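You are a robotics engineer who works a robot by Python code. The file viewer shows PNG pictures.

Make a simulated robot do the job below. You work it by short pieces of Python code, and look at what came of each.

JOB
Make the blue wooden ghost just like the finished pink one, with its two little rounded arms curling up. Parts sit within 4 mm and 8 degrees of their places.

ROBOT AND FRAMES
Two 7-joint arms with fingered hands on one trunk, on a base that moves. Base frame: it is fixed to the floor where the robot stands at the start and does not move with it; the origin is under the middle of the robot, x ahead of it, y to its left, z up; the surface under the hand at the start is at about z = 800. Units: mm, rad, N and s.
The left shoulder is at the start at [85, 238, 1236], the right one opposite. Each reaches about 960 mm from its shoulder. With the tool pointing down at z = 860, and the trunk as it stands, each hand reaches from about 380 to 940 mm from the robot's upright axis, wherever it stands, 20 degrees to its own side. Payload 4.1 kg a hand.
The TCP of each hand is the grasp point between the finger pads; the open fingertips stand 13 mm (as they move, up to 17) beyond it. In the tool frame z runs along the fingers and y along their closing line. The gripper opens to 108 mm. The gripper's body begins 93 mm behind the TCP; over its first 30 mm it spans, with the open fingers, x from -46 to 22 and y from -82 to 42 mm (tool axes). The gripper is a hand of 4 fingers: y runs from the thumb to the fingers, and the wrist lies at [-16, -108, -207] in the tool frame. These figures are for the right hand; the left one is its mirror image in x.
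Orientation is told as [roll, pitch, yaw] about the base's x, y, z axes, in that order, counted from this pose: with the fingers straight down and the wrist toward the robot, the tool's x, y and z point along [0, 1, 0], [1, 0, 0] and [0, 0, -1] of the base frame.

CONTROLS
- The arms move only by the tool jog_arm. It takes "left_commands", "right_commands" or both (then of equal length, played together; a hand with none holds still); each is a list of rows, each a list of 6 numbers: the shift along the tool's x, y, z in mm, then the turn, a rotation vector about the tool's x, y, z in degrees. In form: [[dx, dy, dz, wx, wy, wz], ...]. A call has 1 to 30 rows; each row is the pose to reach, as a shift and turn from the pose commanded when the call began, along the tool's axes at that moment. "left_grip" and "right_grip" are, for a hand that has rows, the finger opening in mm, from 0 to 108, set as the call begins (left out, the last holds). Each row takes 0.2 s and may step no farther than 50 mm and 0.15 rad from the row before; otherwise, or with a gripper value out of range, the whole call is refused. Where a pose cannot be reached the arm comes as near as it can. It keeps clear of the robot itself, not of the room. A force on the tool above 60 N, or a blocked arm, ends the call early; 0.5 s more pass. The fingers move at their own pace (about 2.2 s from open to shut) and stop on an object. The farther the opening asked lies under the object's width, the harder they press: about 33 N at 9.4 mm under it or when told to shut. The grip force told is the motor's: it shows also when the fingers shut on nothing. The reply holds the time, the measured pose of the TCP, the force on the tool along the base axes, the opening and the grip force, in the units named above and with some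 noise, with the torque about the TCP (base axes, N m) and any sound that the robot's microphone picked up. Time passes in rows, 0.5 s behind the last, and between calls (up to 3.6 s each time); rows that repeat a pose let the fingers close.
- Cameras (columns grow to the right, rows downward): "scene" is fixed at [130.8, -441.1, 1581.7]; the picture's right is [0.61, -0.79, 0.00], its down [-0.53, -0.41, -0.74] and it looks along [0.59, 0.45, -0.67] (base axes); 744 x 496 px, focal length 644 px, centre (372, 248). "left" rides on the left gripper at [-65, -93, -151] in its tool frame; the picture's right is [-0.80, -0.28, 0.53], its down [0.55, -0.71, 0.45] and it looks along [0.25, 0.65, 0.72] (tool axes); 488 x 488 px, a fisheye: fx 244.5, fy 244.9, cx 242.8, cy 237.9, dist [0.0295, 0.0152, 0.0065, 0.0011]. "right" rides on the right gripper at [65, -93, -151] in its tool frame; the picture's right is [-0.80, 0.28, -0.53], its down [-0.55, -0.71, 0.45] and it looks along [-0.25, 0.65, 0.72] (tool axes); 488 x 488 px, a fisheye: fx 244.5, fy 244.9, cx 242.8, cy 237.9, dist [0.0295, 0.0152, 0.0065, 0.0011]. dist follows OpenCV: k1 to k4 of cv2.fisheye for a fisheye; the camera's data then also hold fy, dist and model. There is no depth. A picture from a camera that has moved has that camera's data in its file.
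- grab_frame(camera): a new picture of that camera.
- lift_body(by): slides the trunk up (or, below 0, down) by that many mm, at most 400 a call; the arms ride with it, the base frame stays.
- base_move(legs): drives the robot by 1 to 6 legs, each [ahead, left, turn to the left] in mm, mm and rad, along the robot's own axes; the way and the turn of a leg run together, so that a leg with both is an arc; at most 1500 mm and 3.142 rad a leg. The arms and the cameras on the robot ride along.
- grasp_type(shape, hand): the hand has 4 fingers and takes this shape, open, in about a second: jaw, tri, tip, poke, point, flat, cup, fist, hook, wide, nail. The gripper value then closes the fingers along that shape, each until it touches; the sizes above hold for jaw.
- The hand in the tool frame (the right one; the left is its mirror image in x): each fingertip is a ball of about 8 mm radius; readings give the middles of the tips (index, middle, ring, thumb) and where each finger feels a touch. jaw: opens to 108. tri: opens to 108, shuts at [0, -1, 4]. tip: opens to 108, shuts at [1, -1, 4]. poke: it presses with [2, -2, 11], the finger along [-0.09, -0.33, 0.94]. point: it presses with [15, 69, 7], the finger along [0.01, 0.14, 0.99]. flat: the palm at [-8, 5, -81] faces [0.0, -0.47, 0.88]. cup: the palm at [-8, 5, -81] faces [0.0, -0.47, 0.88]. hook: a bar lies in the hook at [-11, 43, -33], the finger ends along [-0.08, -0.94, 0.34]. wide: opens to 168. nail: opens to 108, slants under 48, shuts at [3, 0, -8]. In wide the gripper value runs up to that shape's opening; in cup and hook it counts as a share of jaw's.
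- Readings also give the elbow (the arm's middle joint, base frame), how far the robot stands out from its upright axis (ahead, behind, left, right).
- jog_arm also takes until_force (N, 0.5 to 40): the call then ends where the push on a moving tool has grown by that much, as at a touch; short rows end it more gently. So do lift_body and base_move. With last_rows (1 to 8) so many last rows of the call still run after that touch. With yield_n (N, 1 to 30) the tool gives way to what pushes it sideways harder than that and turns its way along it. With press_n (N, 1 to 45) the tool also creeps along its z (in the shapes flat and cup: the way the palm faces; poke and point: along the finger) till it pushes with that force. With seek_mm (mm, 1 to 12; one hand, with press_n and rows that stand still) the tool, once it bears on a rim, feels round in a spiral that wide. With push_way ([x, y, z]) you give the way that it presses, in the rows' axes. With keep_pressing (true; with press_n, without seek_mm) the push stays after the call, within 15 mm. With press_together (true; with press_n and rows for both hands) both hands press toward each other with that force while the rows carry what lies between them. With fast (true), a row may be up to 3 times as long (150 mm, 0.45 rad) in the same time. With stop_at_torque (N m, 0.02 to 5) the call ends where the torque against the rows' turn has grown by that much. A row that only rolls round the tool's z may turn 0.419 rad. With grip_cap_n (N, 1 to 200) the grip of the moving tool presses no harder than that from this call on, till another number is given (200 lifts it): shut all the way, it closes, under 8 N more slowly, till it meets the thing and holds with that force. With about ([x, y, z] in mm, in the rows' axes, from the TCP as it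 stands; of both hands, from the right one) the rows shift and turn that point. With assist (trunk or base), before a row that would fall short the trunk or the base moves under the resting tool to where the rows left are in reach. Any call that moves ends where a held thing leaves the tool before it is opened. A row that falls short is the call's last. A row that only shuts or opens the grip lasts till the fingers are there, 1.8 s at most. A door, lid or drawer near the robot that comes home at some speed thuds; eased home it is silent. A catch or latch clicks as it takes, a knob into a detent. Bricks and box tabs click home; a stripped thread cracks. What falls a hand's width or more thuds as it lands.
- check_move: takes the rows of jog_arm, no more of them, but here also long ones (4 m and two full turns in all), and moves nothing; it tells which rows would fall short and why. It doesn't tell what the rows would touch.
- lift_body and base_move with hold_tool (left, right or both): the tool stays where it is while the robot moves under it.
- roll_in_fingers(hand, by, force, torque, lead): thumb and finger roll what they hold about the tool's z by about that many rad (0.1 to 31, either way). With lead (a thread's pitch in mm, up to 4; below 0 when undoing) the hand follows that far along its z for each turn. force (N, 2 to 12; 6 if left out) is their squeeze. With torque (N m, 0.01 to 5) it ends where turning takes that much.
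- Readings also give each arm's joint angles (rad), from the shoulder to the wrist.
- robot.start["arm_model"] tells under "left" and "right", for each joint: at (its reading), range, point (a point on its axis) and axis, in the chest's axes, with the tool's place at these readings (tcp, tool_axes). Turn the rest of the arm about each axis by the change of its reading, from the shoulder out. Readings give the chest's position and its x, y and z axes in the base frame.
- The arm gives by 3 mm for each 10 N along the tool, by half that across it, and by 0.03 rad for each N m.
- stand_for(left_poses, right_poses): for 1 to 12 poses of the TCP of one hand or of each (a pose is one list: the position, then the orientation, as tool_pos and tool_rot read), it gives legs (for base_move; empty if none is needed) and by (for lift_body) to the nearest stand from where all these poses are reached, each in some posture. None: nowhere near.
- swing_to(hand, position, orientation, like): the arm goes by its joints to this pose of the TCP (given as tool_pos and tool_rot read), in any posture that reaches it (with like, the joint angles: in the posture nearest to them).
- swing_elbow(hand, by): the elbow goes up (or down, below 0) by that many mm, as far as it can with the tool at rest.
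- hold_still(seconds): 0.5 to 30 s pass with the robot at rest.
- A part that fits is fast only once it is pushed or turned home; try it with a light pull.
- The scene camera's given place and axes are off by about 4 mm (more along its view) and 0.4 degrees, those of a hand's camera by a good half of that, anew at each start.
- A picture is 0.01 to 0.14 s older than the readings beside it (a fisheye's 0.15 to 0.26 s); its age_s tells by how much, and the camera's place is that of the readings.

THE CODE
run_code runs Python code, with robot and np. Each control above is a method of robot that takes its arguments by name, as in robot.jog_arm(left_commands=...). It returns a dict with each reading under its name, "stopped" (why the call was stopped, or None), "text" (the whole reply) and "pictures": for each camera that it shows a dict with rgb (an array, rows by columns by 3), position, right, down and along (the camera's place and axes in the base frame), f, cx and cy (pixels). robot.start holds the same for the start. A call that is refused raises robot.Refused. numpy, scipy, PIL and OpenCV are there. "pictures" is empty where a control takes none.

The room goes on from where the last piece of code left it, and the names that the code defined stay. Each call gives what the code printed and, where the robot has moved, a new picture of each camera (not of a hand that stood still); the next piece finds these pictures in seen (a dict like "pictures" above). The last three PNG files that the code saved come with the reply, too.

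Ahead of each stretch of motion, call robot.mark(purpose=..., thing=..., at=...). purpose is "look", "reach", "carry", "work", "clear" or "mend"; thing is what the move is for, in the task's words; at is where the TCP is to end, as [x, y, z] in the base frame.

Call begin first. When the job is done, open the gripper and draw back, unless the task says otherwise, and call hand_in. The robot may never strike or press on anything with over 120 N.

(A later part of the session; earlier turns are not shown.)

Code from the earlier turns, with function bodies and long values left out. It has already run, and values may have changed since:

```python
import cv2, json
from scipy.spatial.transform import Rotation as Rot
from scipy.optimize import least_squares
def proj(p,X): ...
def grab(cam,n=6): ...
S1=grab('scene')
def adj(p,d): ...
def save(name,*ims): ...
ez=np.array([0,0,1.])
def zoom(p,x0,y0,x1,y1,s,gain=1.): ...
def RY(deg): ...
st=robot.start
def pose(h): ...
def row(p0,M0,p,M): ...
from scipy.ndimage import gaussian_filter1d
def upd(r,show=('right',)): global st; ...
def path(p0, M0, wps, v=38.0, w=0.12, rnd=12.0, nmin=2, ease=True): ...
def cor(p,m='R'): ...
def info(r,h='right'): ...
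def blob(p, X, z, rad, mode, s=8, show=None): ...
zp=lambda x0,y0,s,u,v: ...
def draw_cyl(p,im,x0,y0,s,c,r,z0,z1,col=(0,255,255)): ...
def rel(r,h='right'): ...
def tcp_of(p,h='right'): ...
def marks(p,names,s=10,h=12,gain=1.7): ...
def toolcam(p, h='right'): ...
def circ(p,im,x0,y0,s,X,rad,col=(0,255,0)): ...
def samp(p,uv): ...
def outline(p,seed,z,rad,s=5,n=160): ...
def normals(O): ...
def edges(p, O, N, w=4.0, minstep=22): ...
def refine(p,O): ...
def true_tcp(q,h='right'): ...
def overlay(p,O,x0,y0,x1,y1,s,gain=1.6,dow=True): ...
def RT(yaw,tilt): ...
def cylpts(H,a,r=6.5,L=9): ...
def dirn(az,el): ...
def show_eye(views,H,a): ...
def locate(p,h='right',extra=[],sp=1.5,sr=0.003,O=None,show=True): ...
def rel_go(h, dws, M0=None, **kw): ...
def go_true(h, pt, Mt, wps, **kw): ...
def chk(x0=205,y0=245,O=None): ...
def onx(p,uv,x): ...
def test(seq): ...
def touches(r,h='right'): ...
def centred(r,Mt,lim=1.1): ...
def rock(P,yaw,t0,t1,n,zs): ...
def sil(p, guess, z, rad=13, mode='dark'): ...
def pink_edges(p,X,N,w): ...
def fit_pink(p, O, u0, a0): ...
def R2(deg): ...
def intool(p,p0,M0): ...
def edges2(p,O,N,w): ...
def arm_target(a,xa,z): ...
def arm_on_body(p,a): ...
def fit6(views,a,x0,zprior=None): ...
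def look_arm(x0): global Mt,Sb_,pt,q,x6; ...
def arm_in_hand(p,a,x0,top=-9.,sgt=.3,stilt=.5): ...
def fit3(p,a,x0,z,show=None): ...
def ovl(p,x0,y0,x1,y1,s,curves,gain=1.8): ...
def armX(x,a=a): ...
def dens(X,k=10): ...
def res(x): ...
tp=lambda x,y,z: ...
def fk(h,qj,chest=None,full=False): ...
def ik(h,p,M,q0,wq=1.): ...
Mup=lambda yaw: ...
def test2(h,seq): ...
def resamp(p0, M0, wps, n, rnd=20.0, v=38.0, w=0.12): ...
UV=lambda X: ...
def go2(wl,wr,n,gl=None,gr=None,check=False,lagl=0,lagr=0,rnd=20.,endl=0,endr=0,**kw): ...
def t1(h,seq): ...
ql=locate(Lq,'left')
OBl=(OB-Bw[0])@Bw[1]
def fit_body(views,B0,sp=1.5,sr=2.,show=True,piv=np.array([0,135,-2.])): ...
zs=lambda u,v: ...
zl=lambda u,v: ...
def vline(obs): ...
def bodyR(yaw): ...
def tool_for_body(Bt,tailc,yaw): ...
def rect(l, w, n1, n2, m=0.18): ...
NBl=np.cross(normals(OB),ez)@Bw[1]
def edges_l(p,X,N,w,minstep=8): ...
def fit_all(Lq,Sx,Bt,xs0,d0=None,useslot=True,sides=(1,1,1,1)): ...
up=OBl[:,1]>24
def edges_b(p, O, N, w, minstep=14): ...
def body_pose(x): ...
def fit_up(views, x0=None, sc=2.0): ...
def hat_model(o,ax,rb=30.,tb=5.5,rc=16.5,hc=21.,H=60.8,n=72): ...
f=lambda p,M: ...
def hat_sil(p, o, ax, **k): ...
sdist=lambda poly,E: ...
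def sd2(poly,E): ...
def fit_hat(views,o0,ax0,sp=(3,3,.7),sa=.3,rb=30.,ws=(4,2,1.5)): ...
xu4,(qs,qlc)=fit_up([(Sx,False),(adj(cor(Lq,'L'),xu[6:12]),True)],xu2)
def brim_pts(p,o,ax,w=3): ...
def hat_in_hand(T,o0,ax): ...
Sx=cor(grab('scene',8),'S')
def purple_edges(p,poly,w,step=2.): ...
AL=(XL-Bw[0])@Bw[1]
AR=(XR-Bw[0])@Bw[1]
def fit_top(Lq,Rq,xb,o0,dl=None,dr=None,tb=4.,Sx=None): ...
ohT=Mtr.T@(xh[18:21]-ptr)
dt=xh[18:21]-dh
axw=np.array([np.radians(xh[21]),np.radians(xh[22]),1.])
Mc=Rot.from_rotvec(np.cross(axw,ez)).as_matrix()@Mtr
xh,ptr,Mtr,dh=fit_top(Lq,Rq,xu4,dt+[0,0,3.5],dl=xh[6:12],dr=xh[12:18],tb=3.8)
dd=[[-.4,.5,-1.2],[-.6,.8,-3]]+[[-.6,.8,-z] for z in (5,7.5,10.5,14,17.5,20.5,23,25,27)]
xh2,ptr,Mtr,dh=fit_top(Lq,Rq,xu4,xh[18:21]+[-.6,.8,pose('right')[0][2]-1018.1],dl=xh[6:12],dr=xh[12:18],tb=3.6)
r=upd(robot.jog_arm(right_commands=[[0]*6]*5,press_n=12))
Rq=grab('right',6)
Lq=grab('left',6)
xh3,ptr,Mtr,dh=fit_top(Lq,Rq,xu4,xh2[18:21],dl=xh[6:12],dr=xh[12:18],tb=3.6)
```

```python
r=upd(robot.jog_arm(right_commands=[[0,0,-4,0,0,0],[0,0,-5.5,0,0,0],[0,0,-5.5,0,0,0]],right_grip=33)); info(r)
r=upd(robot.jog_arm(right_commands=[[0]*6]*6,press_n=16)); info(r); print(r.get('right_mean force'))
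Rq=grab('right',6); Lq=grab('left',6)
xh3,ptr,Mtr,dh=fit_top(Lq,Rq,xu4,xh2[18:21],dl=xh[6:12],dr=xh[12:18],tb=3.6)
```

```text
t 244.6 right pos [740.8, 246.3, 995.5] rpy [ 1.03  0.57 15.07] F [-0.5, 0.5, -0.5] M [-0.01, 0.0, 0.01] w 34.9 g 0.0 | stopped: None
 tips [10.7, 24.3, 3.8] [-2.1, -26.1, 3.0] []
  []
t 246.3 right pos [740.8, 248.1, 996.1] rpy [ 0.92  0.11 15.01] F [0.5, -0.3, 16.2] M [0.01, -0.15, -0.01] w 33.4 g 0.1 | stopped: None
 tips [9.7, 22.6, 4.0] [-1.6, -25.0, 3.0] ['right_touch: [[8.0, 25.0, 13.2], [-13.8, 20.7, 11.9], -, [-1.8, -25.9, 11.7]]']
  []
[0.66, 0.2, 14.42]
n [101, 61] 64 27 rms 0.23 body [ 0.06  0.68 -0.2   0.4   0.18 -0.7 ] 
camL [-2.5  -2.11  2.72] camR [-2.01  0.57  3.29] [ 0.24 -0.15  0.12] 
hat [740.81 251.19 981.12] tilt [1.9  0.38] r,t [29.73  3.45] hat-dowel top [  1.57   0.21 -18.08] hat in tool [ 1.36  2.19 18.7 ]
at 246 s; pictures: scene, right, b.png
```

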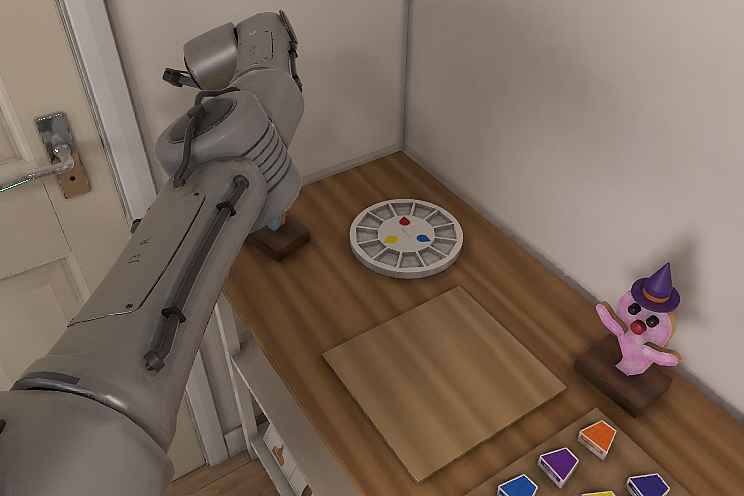

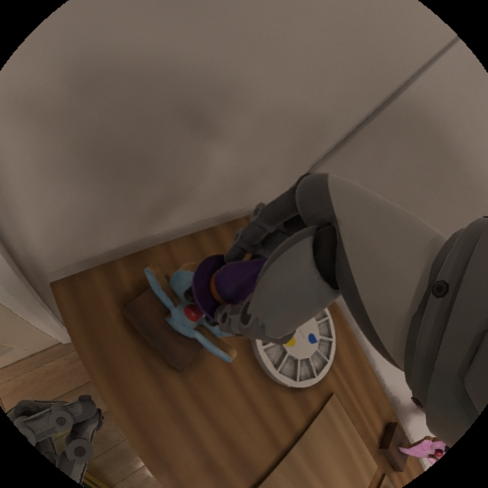

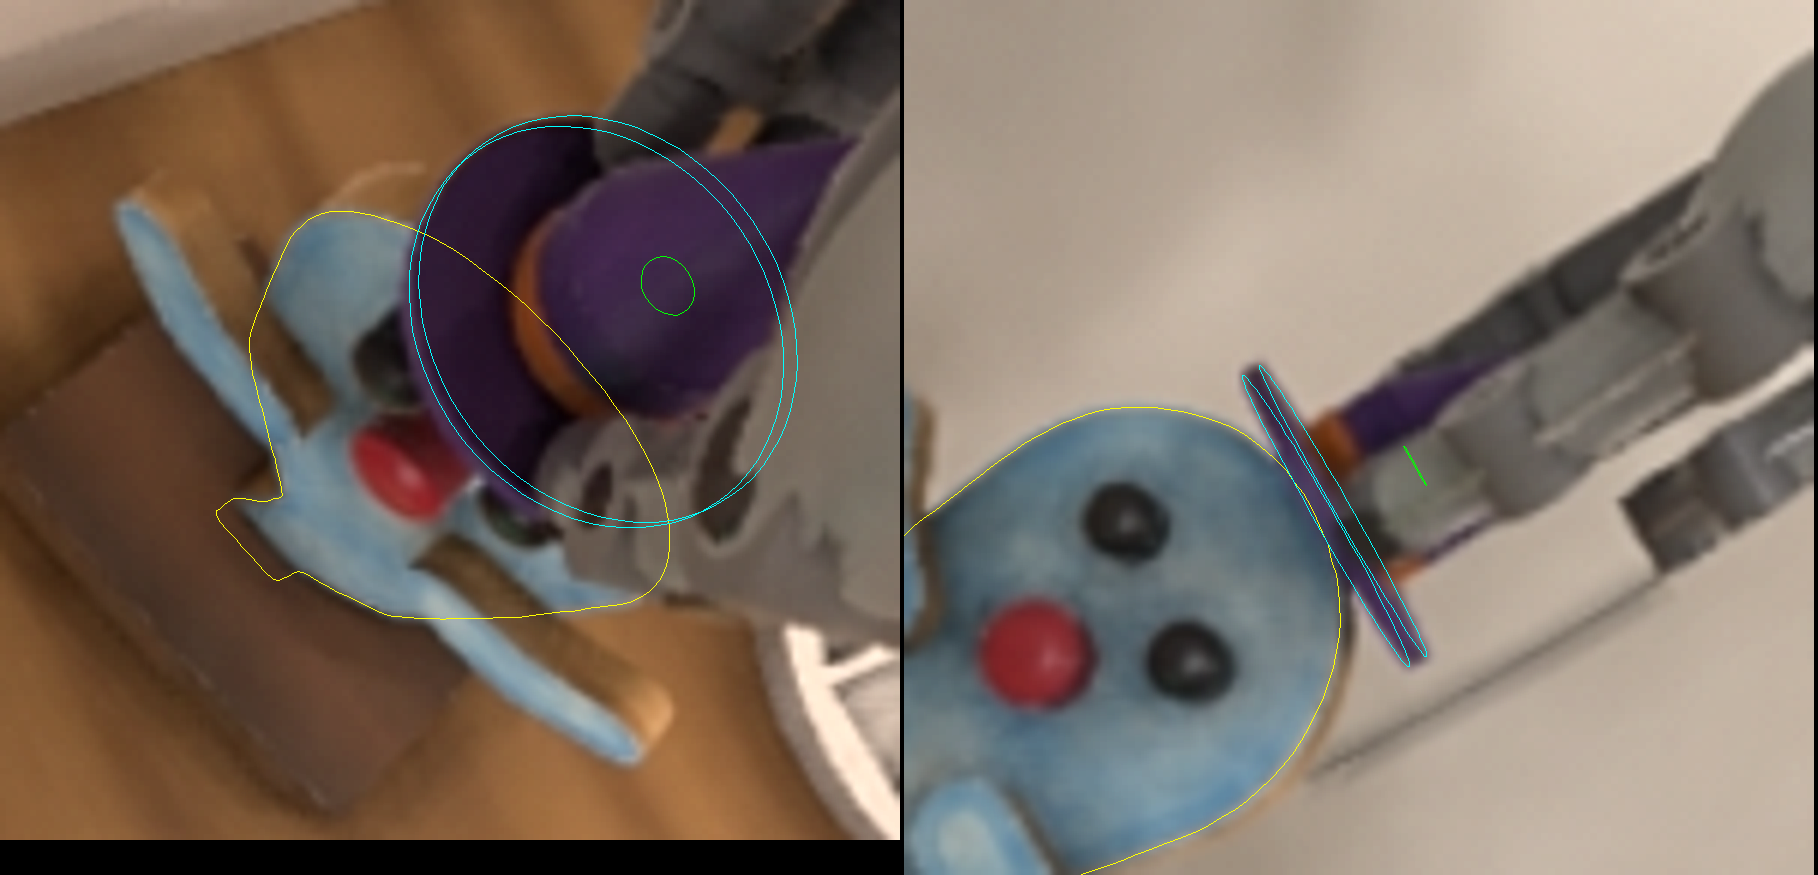

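```python
pr,Mr=pose('right'); M15=RY(14)
wr=[(pr+[0,0,30],Mr),(pr+[0,0,88],M15),(np.array([715,170,1092.]),RY(10)),(np.array([650,-170,1010.]),RY(-5))]
pts=path(pr,Mr,wr,34,.12,10)
pts=[(pr+[0,0,3],Mr),(pr+[0,0,7],Mr)]+[(p,M) for p,M in pts if p[2]>pr[2]+12 or p[1]<200]
print([p.round(0).tolist() for p,M in pts])
rowsR=[row(pr,Mr,p,M) for p,M in pts]
print(robot.check_move(right_commands=rowsR)['text'])
qj=np.array(st['right_joint angles'])
for p,M in pts: qj,e=ik('right',p,M,qj,3.)
P_=fk('right',qj,full=True)[2]; print(qj,P_[3],proj(Sx,P_[2:]))
```

```text
[[741.0, 248.0, 999.0], [741.0, 248.0, 1003.0], [741.0, 248.0, 1029.0], [741.0, 248.0, 1062.0], [737.0, 237.0, 1084.0], [727.0, 207.0, 1088.0], [717.0, 176.0, 1091.0], [710.0, 144.0, 1086.0], [704.0, 113.0, 1078.0], [698.0, 82.0, 1071.0], [692.0, 50.0, 1063.0], [686.0, 19.0, 1055.0], [680.0, -13.0, 1048.0], [674.0, -44.0, 1040.0], [668.0, -76.0, 1033.0], [662.0, -107.0, 1025.0], [656.0, -139.0, 1018.0], [652.0, -161.0, 1012.0], [650.0, -170.0, 1010.0]]
every row is in reach
right fingertips at the last pose, as now bent (base frame): [[674.0, -162.0, 997.0], [672.0, -182.0, 997.0], [643.0, -197.0, 1069.0], [625.0, -170.0, 998.0]]
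[ 1.83  0.99 -1.92  1.76 -1.96  0.89 -1.68] [ 395.31 -417.46 1393.75] [[161.17 537.09]
 [685.27 230.57]
 [601.24 168.4 ]
 [413.99 194.49]
 [432.88 214.63]]
at 246 s; pictures: scene
```

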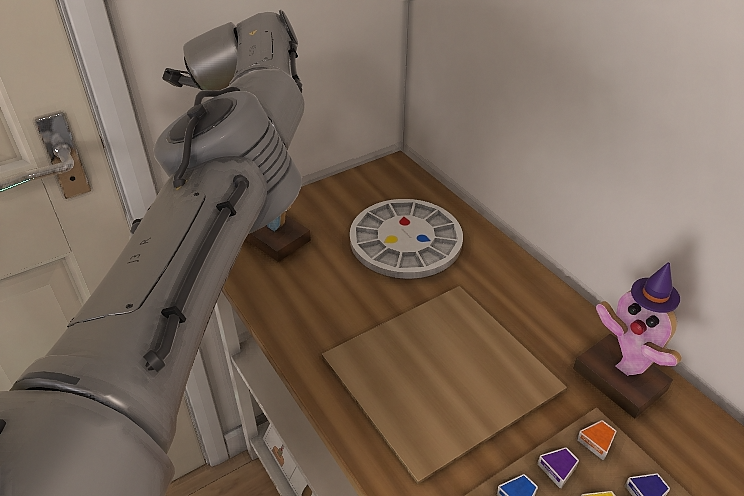

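```python
robot.mark(purpose='clear',thing='finished blue ghost',at=[650,-170,1010])
r=rel_go('right',[[0,0,4],[0,0,8.5]])
pr,Mr=pose('right')
wr=[(pr+[0,0,30],Mr),(pr+[0,0,80],M15),(np.array([715,170,1085.]),RY(10)),(np.array([650,-170,1010.]),RY(-5))]
pts=[(pr+[0,0,.5],Mr),(pr+[0,0,3],Mr)]+path(pr,Mr,wr,34,.12,10)
rowsR=[row(pr,Mr,p,M) for p,M in pts]; n=len(rowsR)
pl,Ml=pose('left'); rowsL=[row(pl,Ml,pl+np.array([-40,-10,0])*(.5-.5*np.cos(np.pi*min(1,(i+1)/10))),Ml) for i in range(n)]
r=upd(robot.jog_arm(right_commands=rowsR,left_commands=rowsL,right_grip=90,left_grip=90,grip_cap_n=200),('left','right')); info(r)
Lq=grab('left',8); Sx=cor(grab('scene',8),'S'); Rq=grab('right',6)
xf,(qs,qlc)=fit_up([(Sx,False),(adj(cor(Lq,'L'),xh[6:12]),True)],xu4)
save('b.png',zoom(Lq,215,255,395,415,6,1.7),zoom(Sx,220,105,330,265,6,1.4))
```

```text
t 248.0 right pos [738.8, 249.4, 994.6] rpy [ 0.92  0.63 15.01] F [-0.3, 1.0, 1.0] M [0.02, -0.01, -0.03] w 34.3 g 0.1 | stopped: None
t 253.0 left pos [559.7, 252.2, 943.7] rpy [-90.24   0.06  85.54] F [0.6, 0.0, -0.4] M [0.01, -0.02, -0.01] w 91.7 g 0.0 | stopped: None
t 253.0 right pos [653.6, -171.3, 1009.3] rpy [ 0.57  0.17 -4.81] F [-0.2, -0.2, -1.1] M [-0.03, -0.02, 0.01] w 91.4 g 0.0 | stopped: None
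 tips [8.7, 52.0, 4.1] [-6.4, -52.7, 3.4] []
  []
n [84, 73] shift [0.02 0.79 0.26] lean deg [ 0.3  -0.06 -0.11] cam [-1.7  -1.3  -0.51  0.    0.    0.  ] 
dowel top [738.49 251.41 999.65] head top [738.51 251.5  980.85]
at 253 s; pictures: scene, right, left, b.png
```

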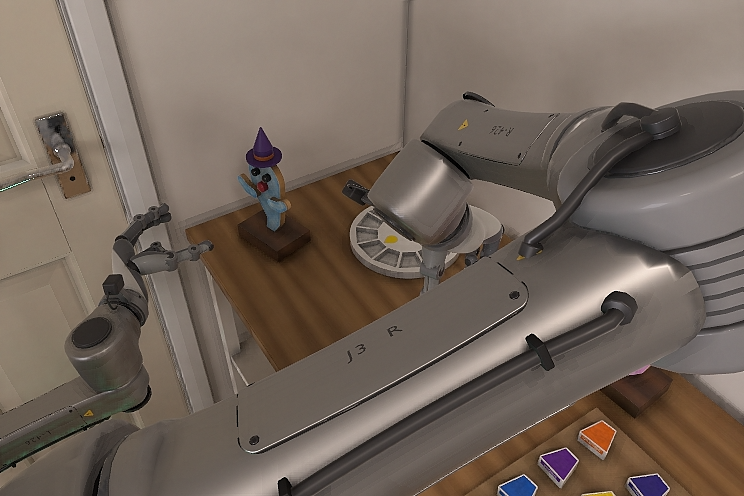

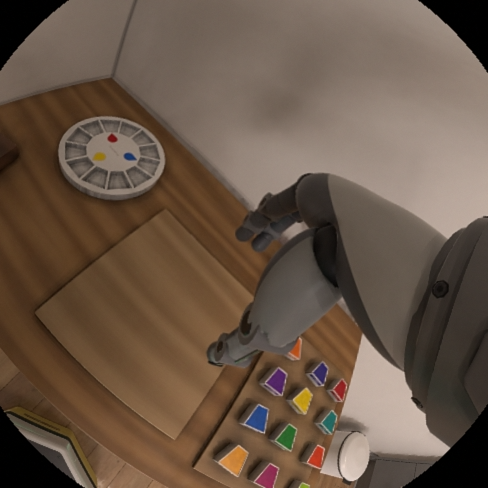

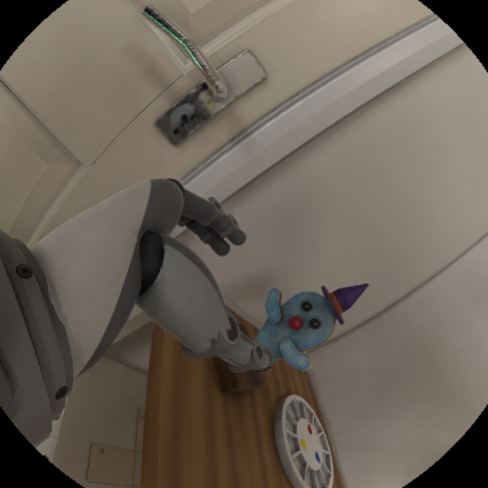

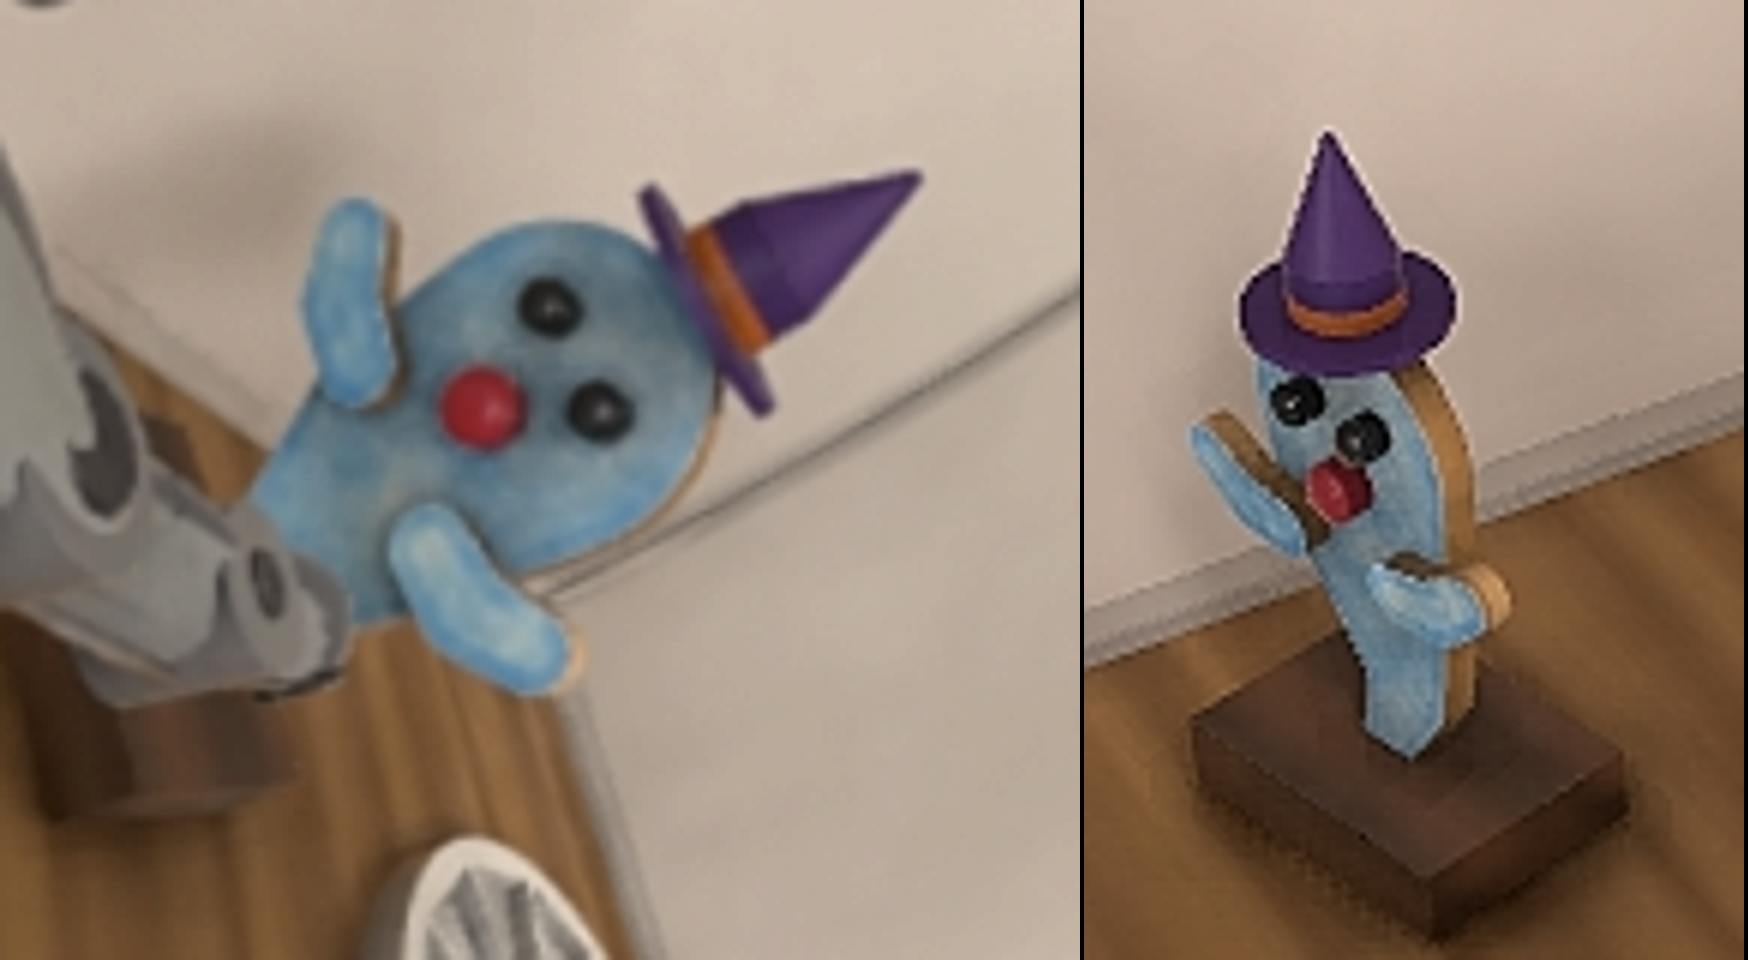

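```python
def rectify(p,o,R,n,s=4,gain=1.7):
    u,v=np.meshgrid(np.arange(-80,80,1/s),np.arange(240,10,-1/s)); X=np.stack([u,v,np.full_like(u,n)],-1).reshape(-1,3)@R.T+o
    uv=proj(p,X).reshape(*u.shape,2).astype(np.float32); return np.clip(cv2.remap(p['rgb'],uv[...,0],uv[...,1],cv2.INTER_CUBIC)*gain,0,255).astype(np.uint8)
# pink pose from the start's scene picture and a left-camera picture taken on the way
Sp=cor(S1,'S'); views=[Sp,ql]
def pk(x):
    R=bodyR(x[3]); return np.array([815.5,-377.6,828.4])+x[:3]-R@[0,20,-6],R
def edges_p(p,O,N,w):
    uv=proj(p,O); n=proj(p,O+N*.5)-uv; t=proj(p,O+normals(O)*.5)-uv; t/=np.linalg.norm(t,axis=1)[:,None]; n=n-(n*t).sum(1)[:,None]*t; n/=np.linalg.norm(n,axis=1)[:,None]
    k=np.arange(-w-2.5,w+2.51,.25); c=samp(p,uv[:,None]+k[None,:,None]*n[:,None]); f=c[...,2]-c[...,1]
    g=-gaussian_filter1d(f,3.,axis=1,order=1); g[:,:10]=0; g[:,-10:]=0; j=np.clip(np.argmax(g,1),10,len(k)-11); i=np.arange(len(O))
    return uv+k[j][:,None]*n,n,(f[i,j-9]>8)&(f[i,j+9]<-1)&(j>10)&(j<len(k)-11)
outs=[]
for p in views:
    x=np.array([0,0,0,-15.6])
    for w in (4,2,2):
        o,R=pk(x); e,n,ok=edges_p(p,OBl@R.T+o,NBl@R.T,w); ok&=up
        x=least_squares(lambda x:np.r_[((proj(p,OBl@pk(x)[1].T+pk(x)[0])-e)*n).sum(1)[ok]/.3,x[:3]/3,(x[3]+15.6)/1],x+1e-3,loss='soft_l1').x
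    print(x,ok.sum()); outs.append(rectify(p,*pk(x),10.5,gain=1.2 if p is Sp else 1.7))
ob_,Rb_=body_pose(xf); outs.append(rectify(qlc,ob_,Rb_,10.5))
for im in outs:
    for A in (AL,AR): cv2.polylines(im,[np.c_[(A[:,0]+80)*4,(240-A[:,1])*4].astype(np.int32)],True,(0,255,0),1)
    for c,rr in (((-14,142),8),((14,142),8),((0,118),9.5)): cv2.circle(im,(int((c[0]+80)*4),int((240-c[1])*4)),int(rr*4),(255,255,0),1)
save('c.png',*outs)
oh_,axh_=fit_hat([qs,qlc],ob_+Rb_@[.5,172.4,-6],ez.astype(float),sp=(3,3,3),sa=4); print('hat from head top',oh_-(ob_+Rb_@[.5,172.2,-6]))
```

```text
[  7.41   0.74  -6.63 -15.35] 95
[-22.61  14.18   4.59 -17.51] 50
hat [737.37 250.43 980.74] axis [ 0.02 -0.01  1.  ] tilt [-1.34  0.61] n [[64, 45], [26, 36]] mean/rms -0.2 0.34
hat from head top [-1.14 -1.07 -0.12]
at 253 s; pictures: c.png
```

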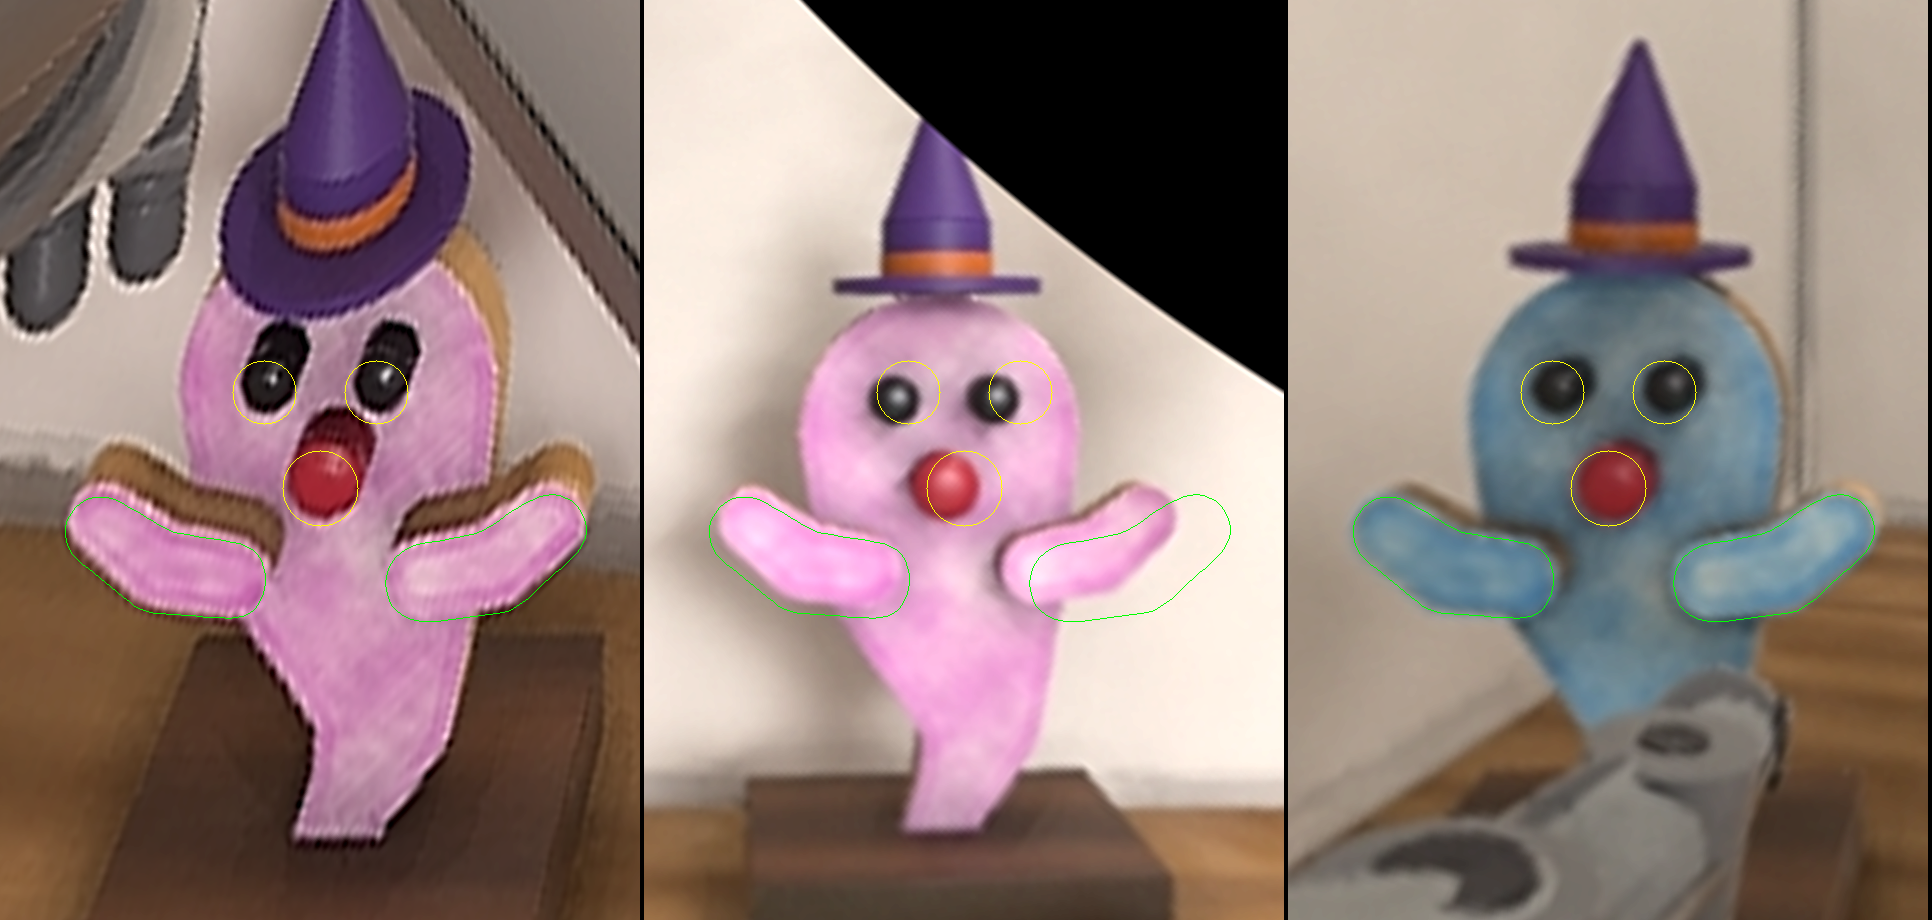

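Request:
hand_in()

```text
Handed in.
```

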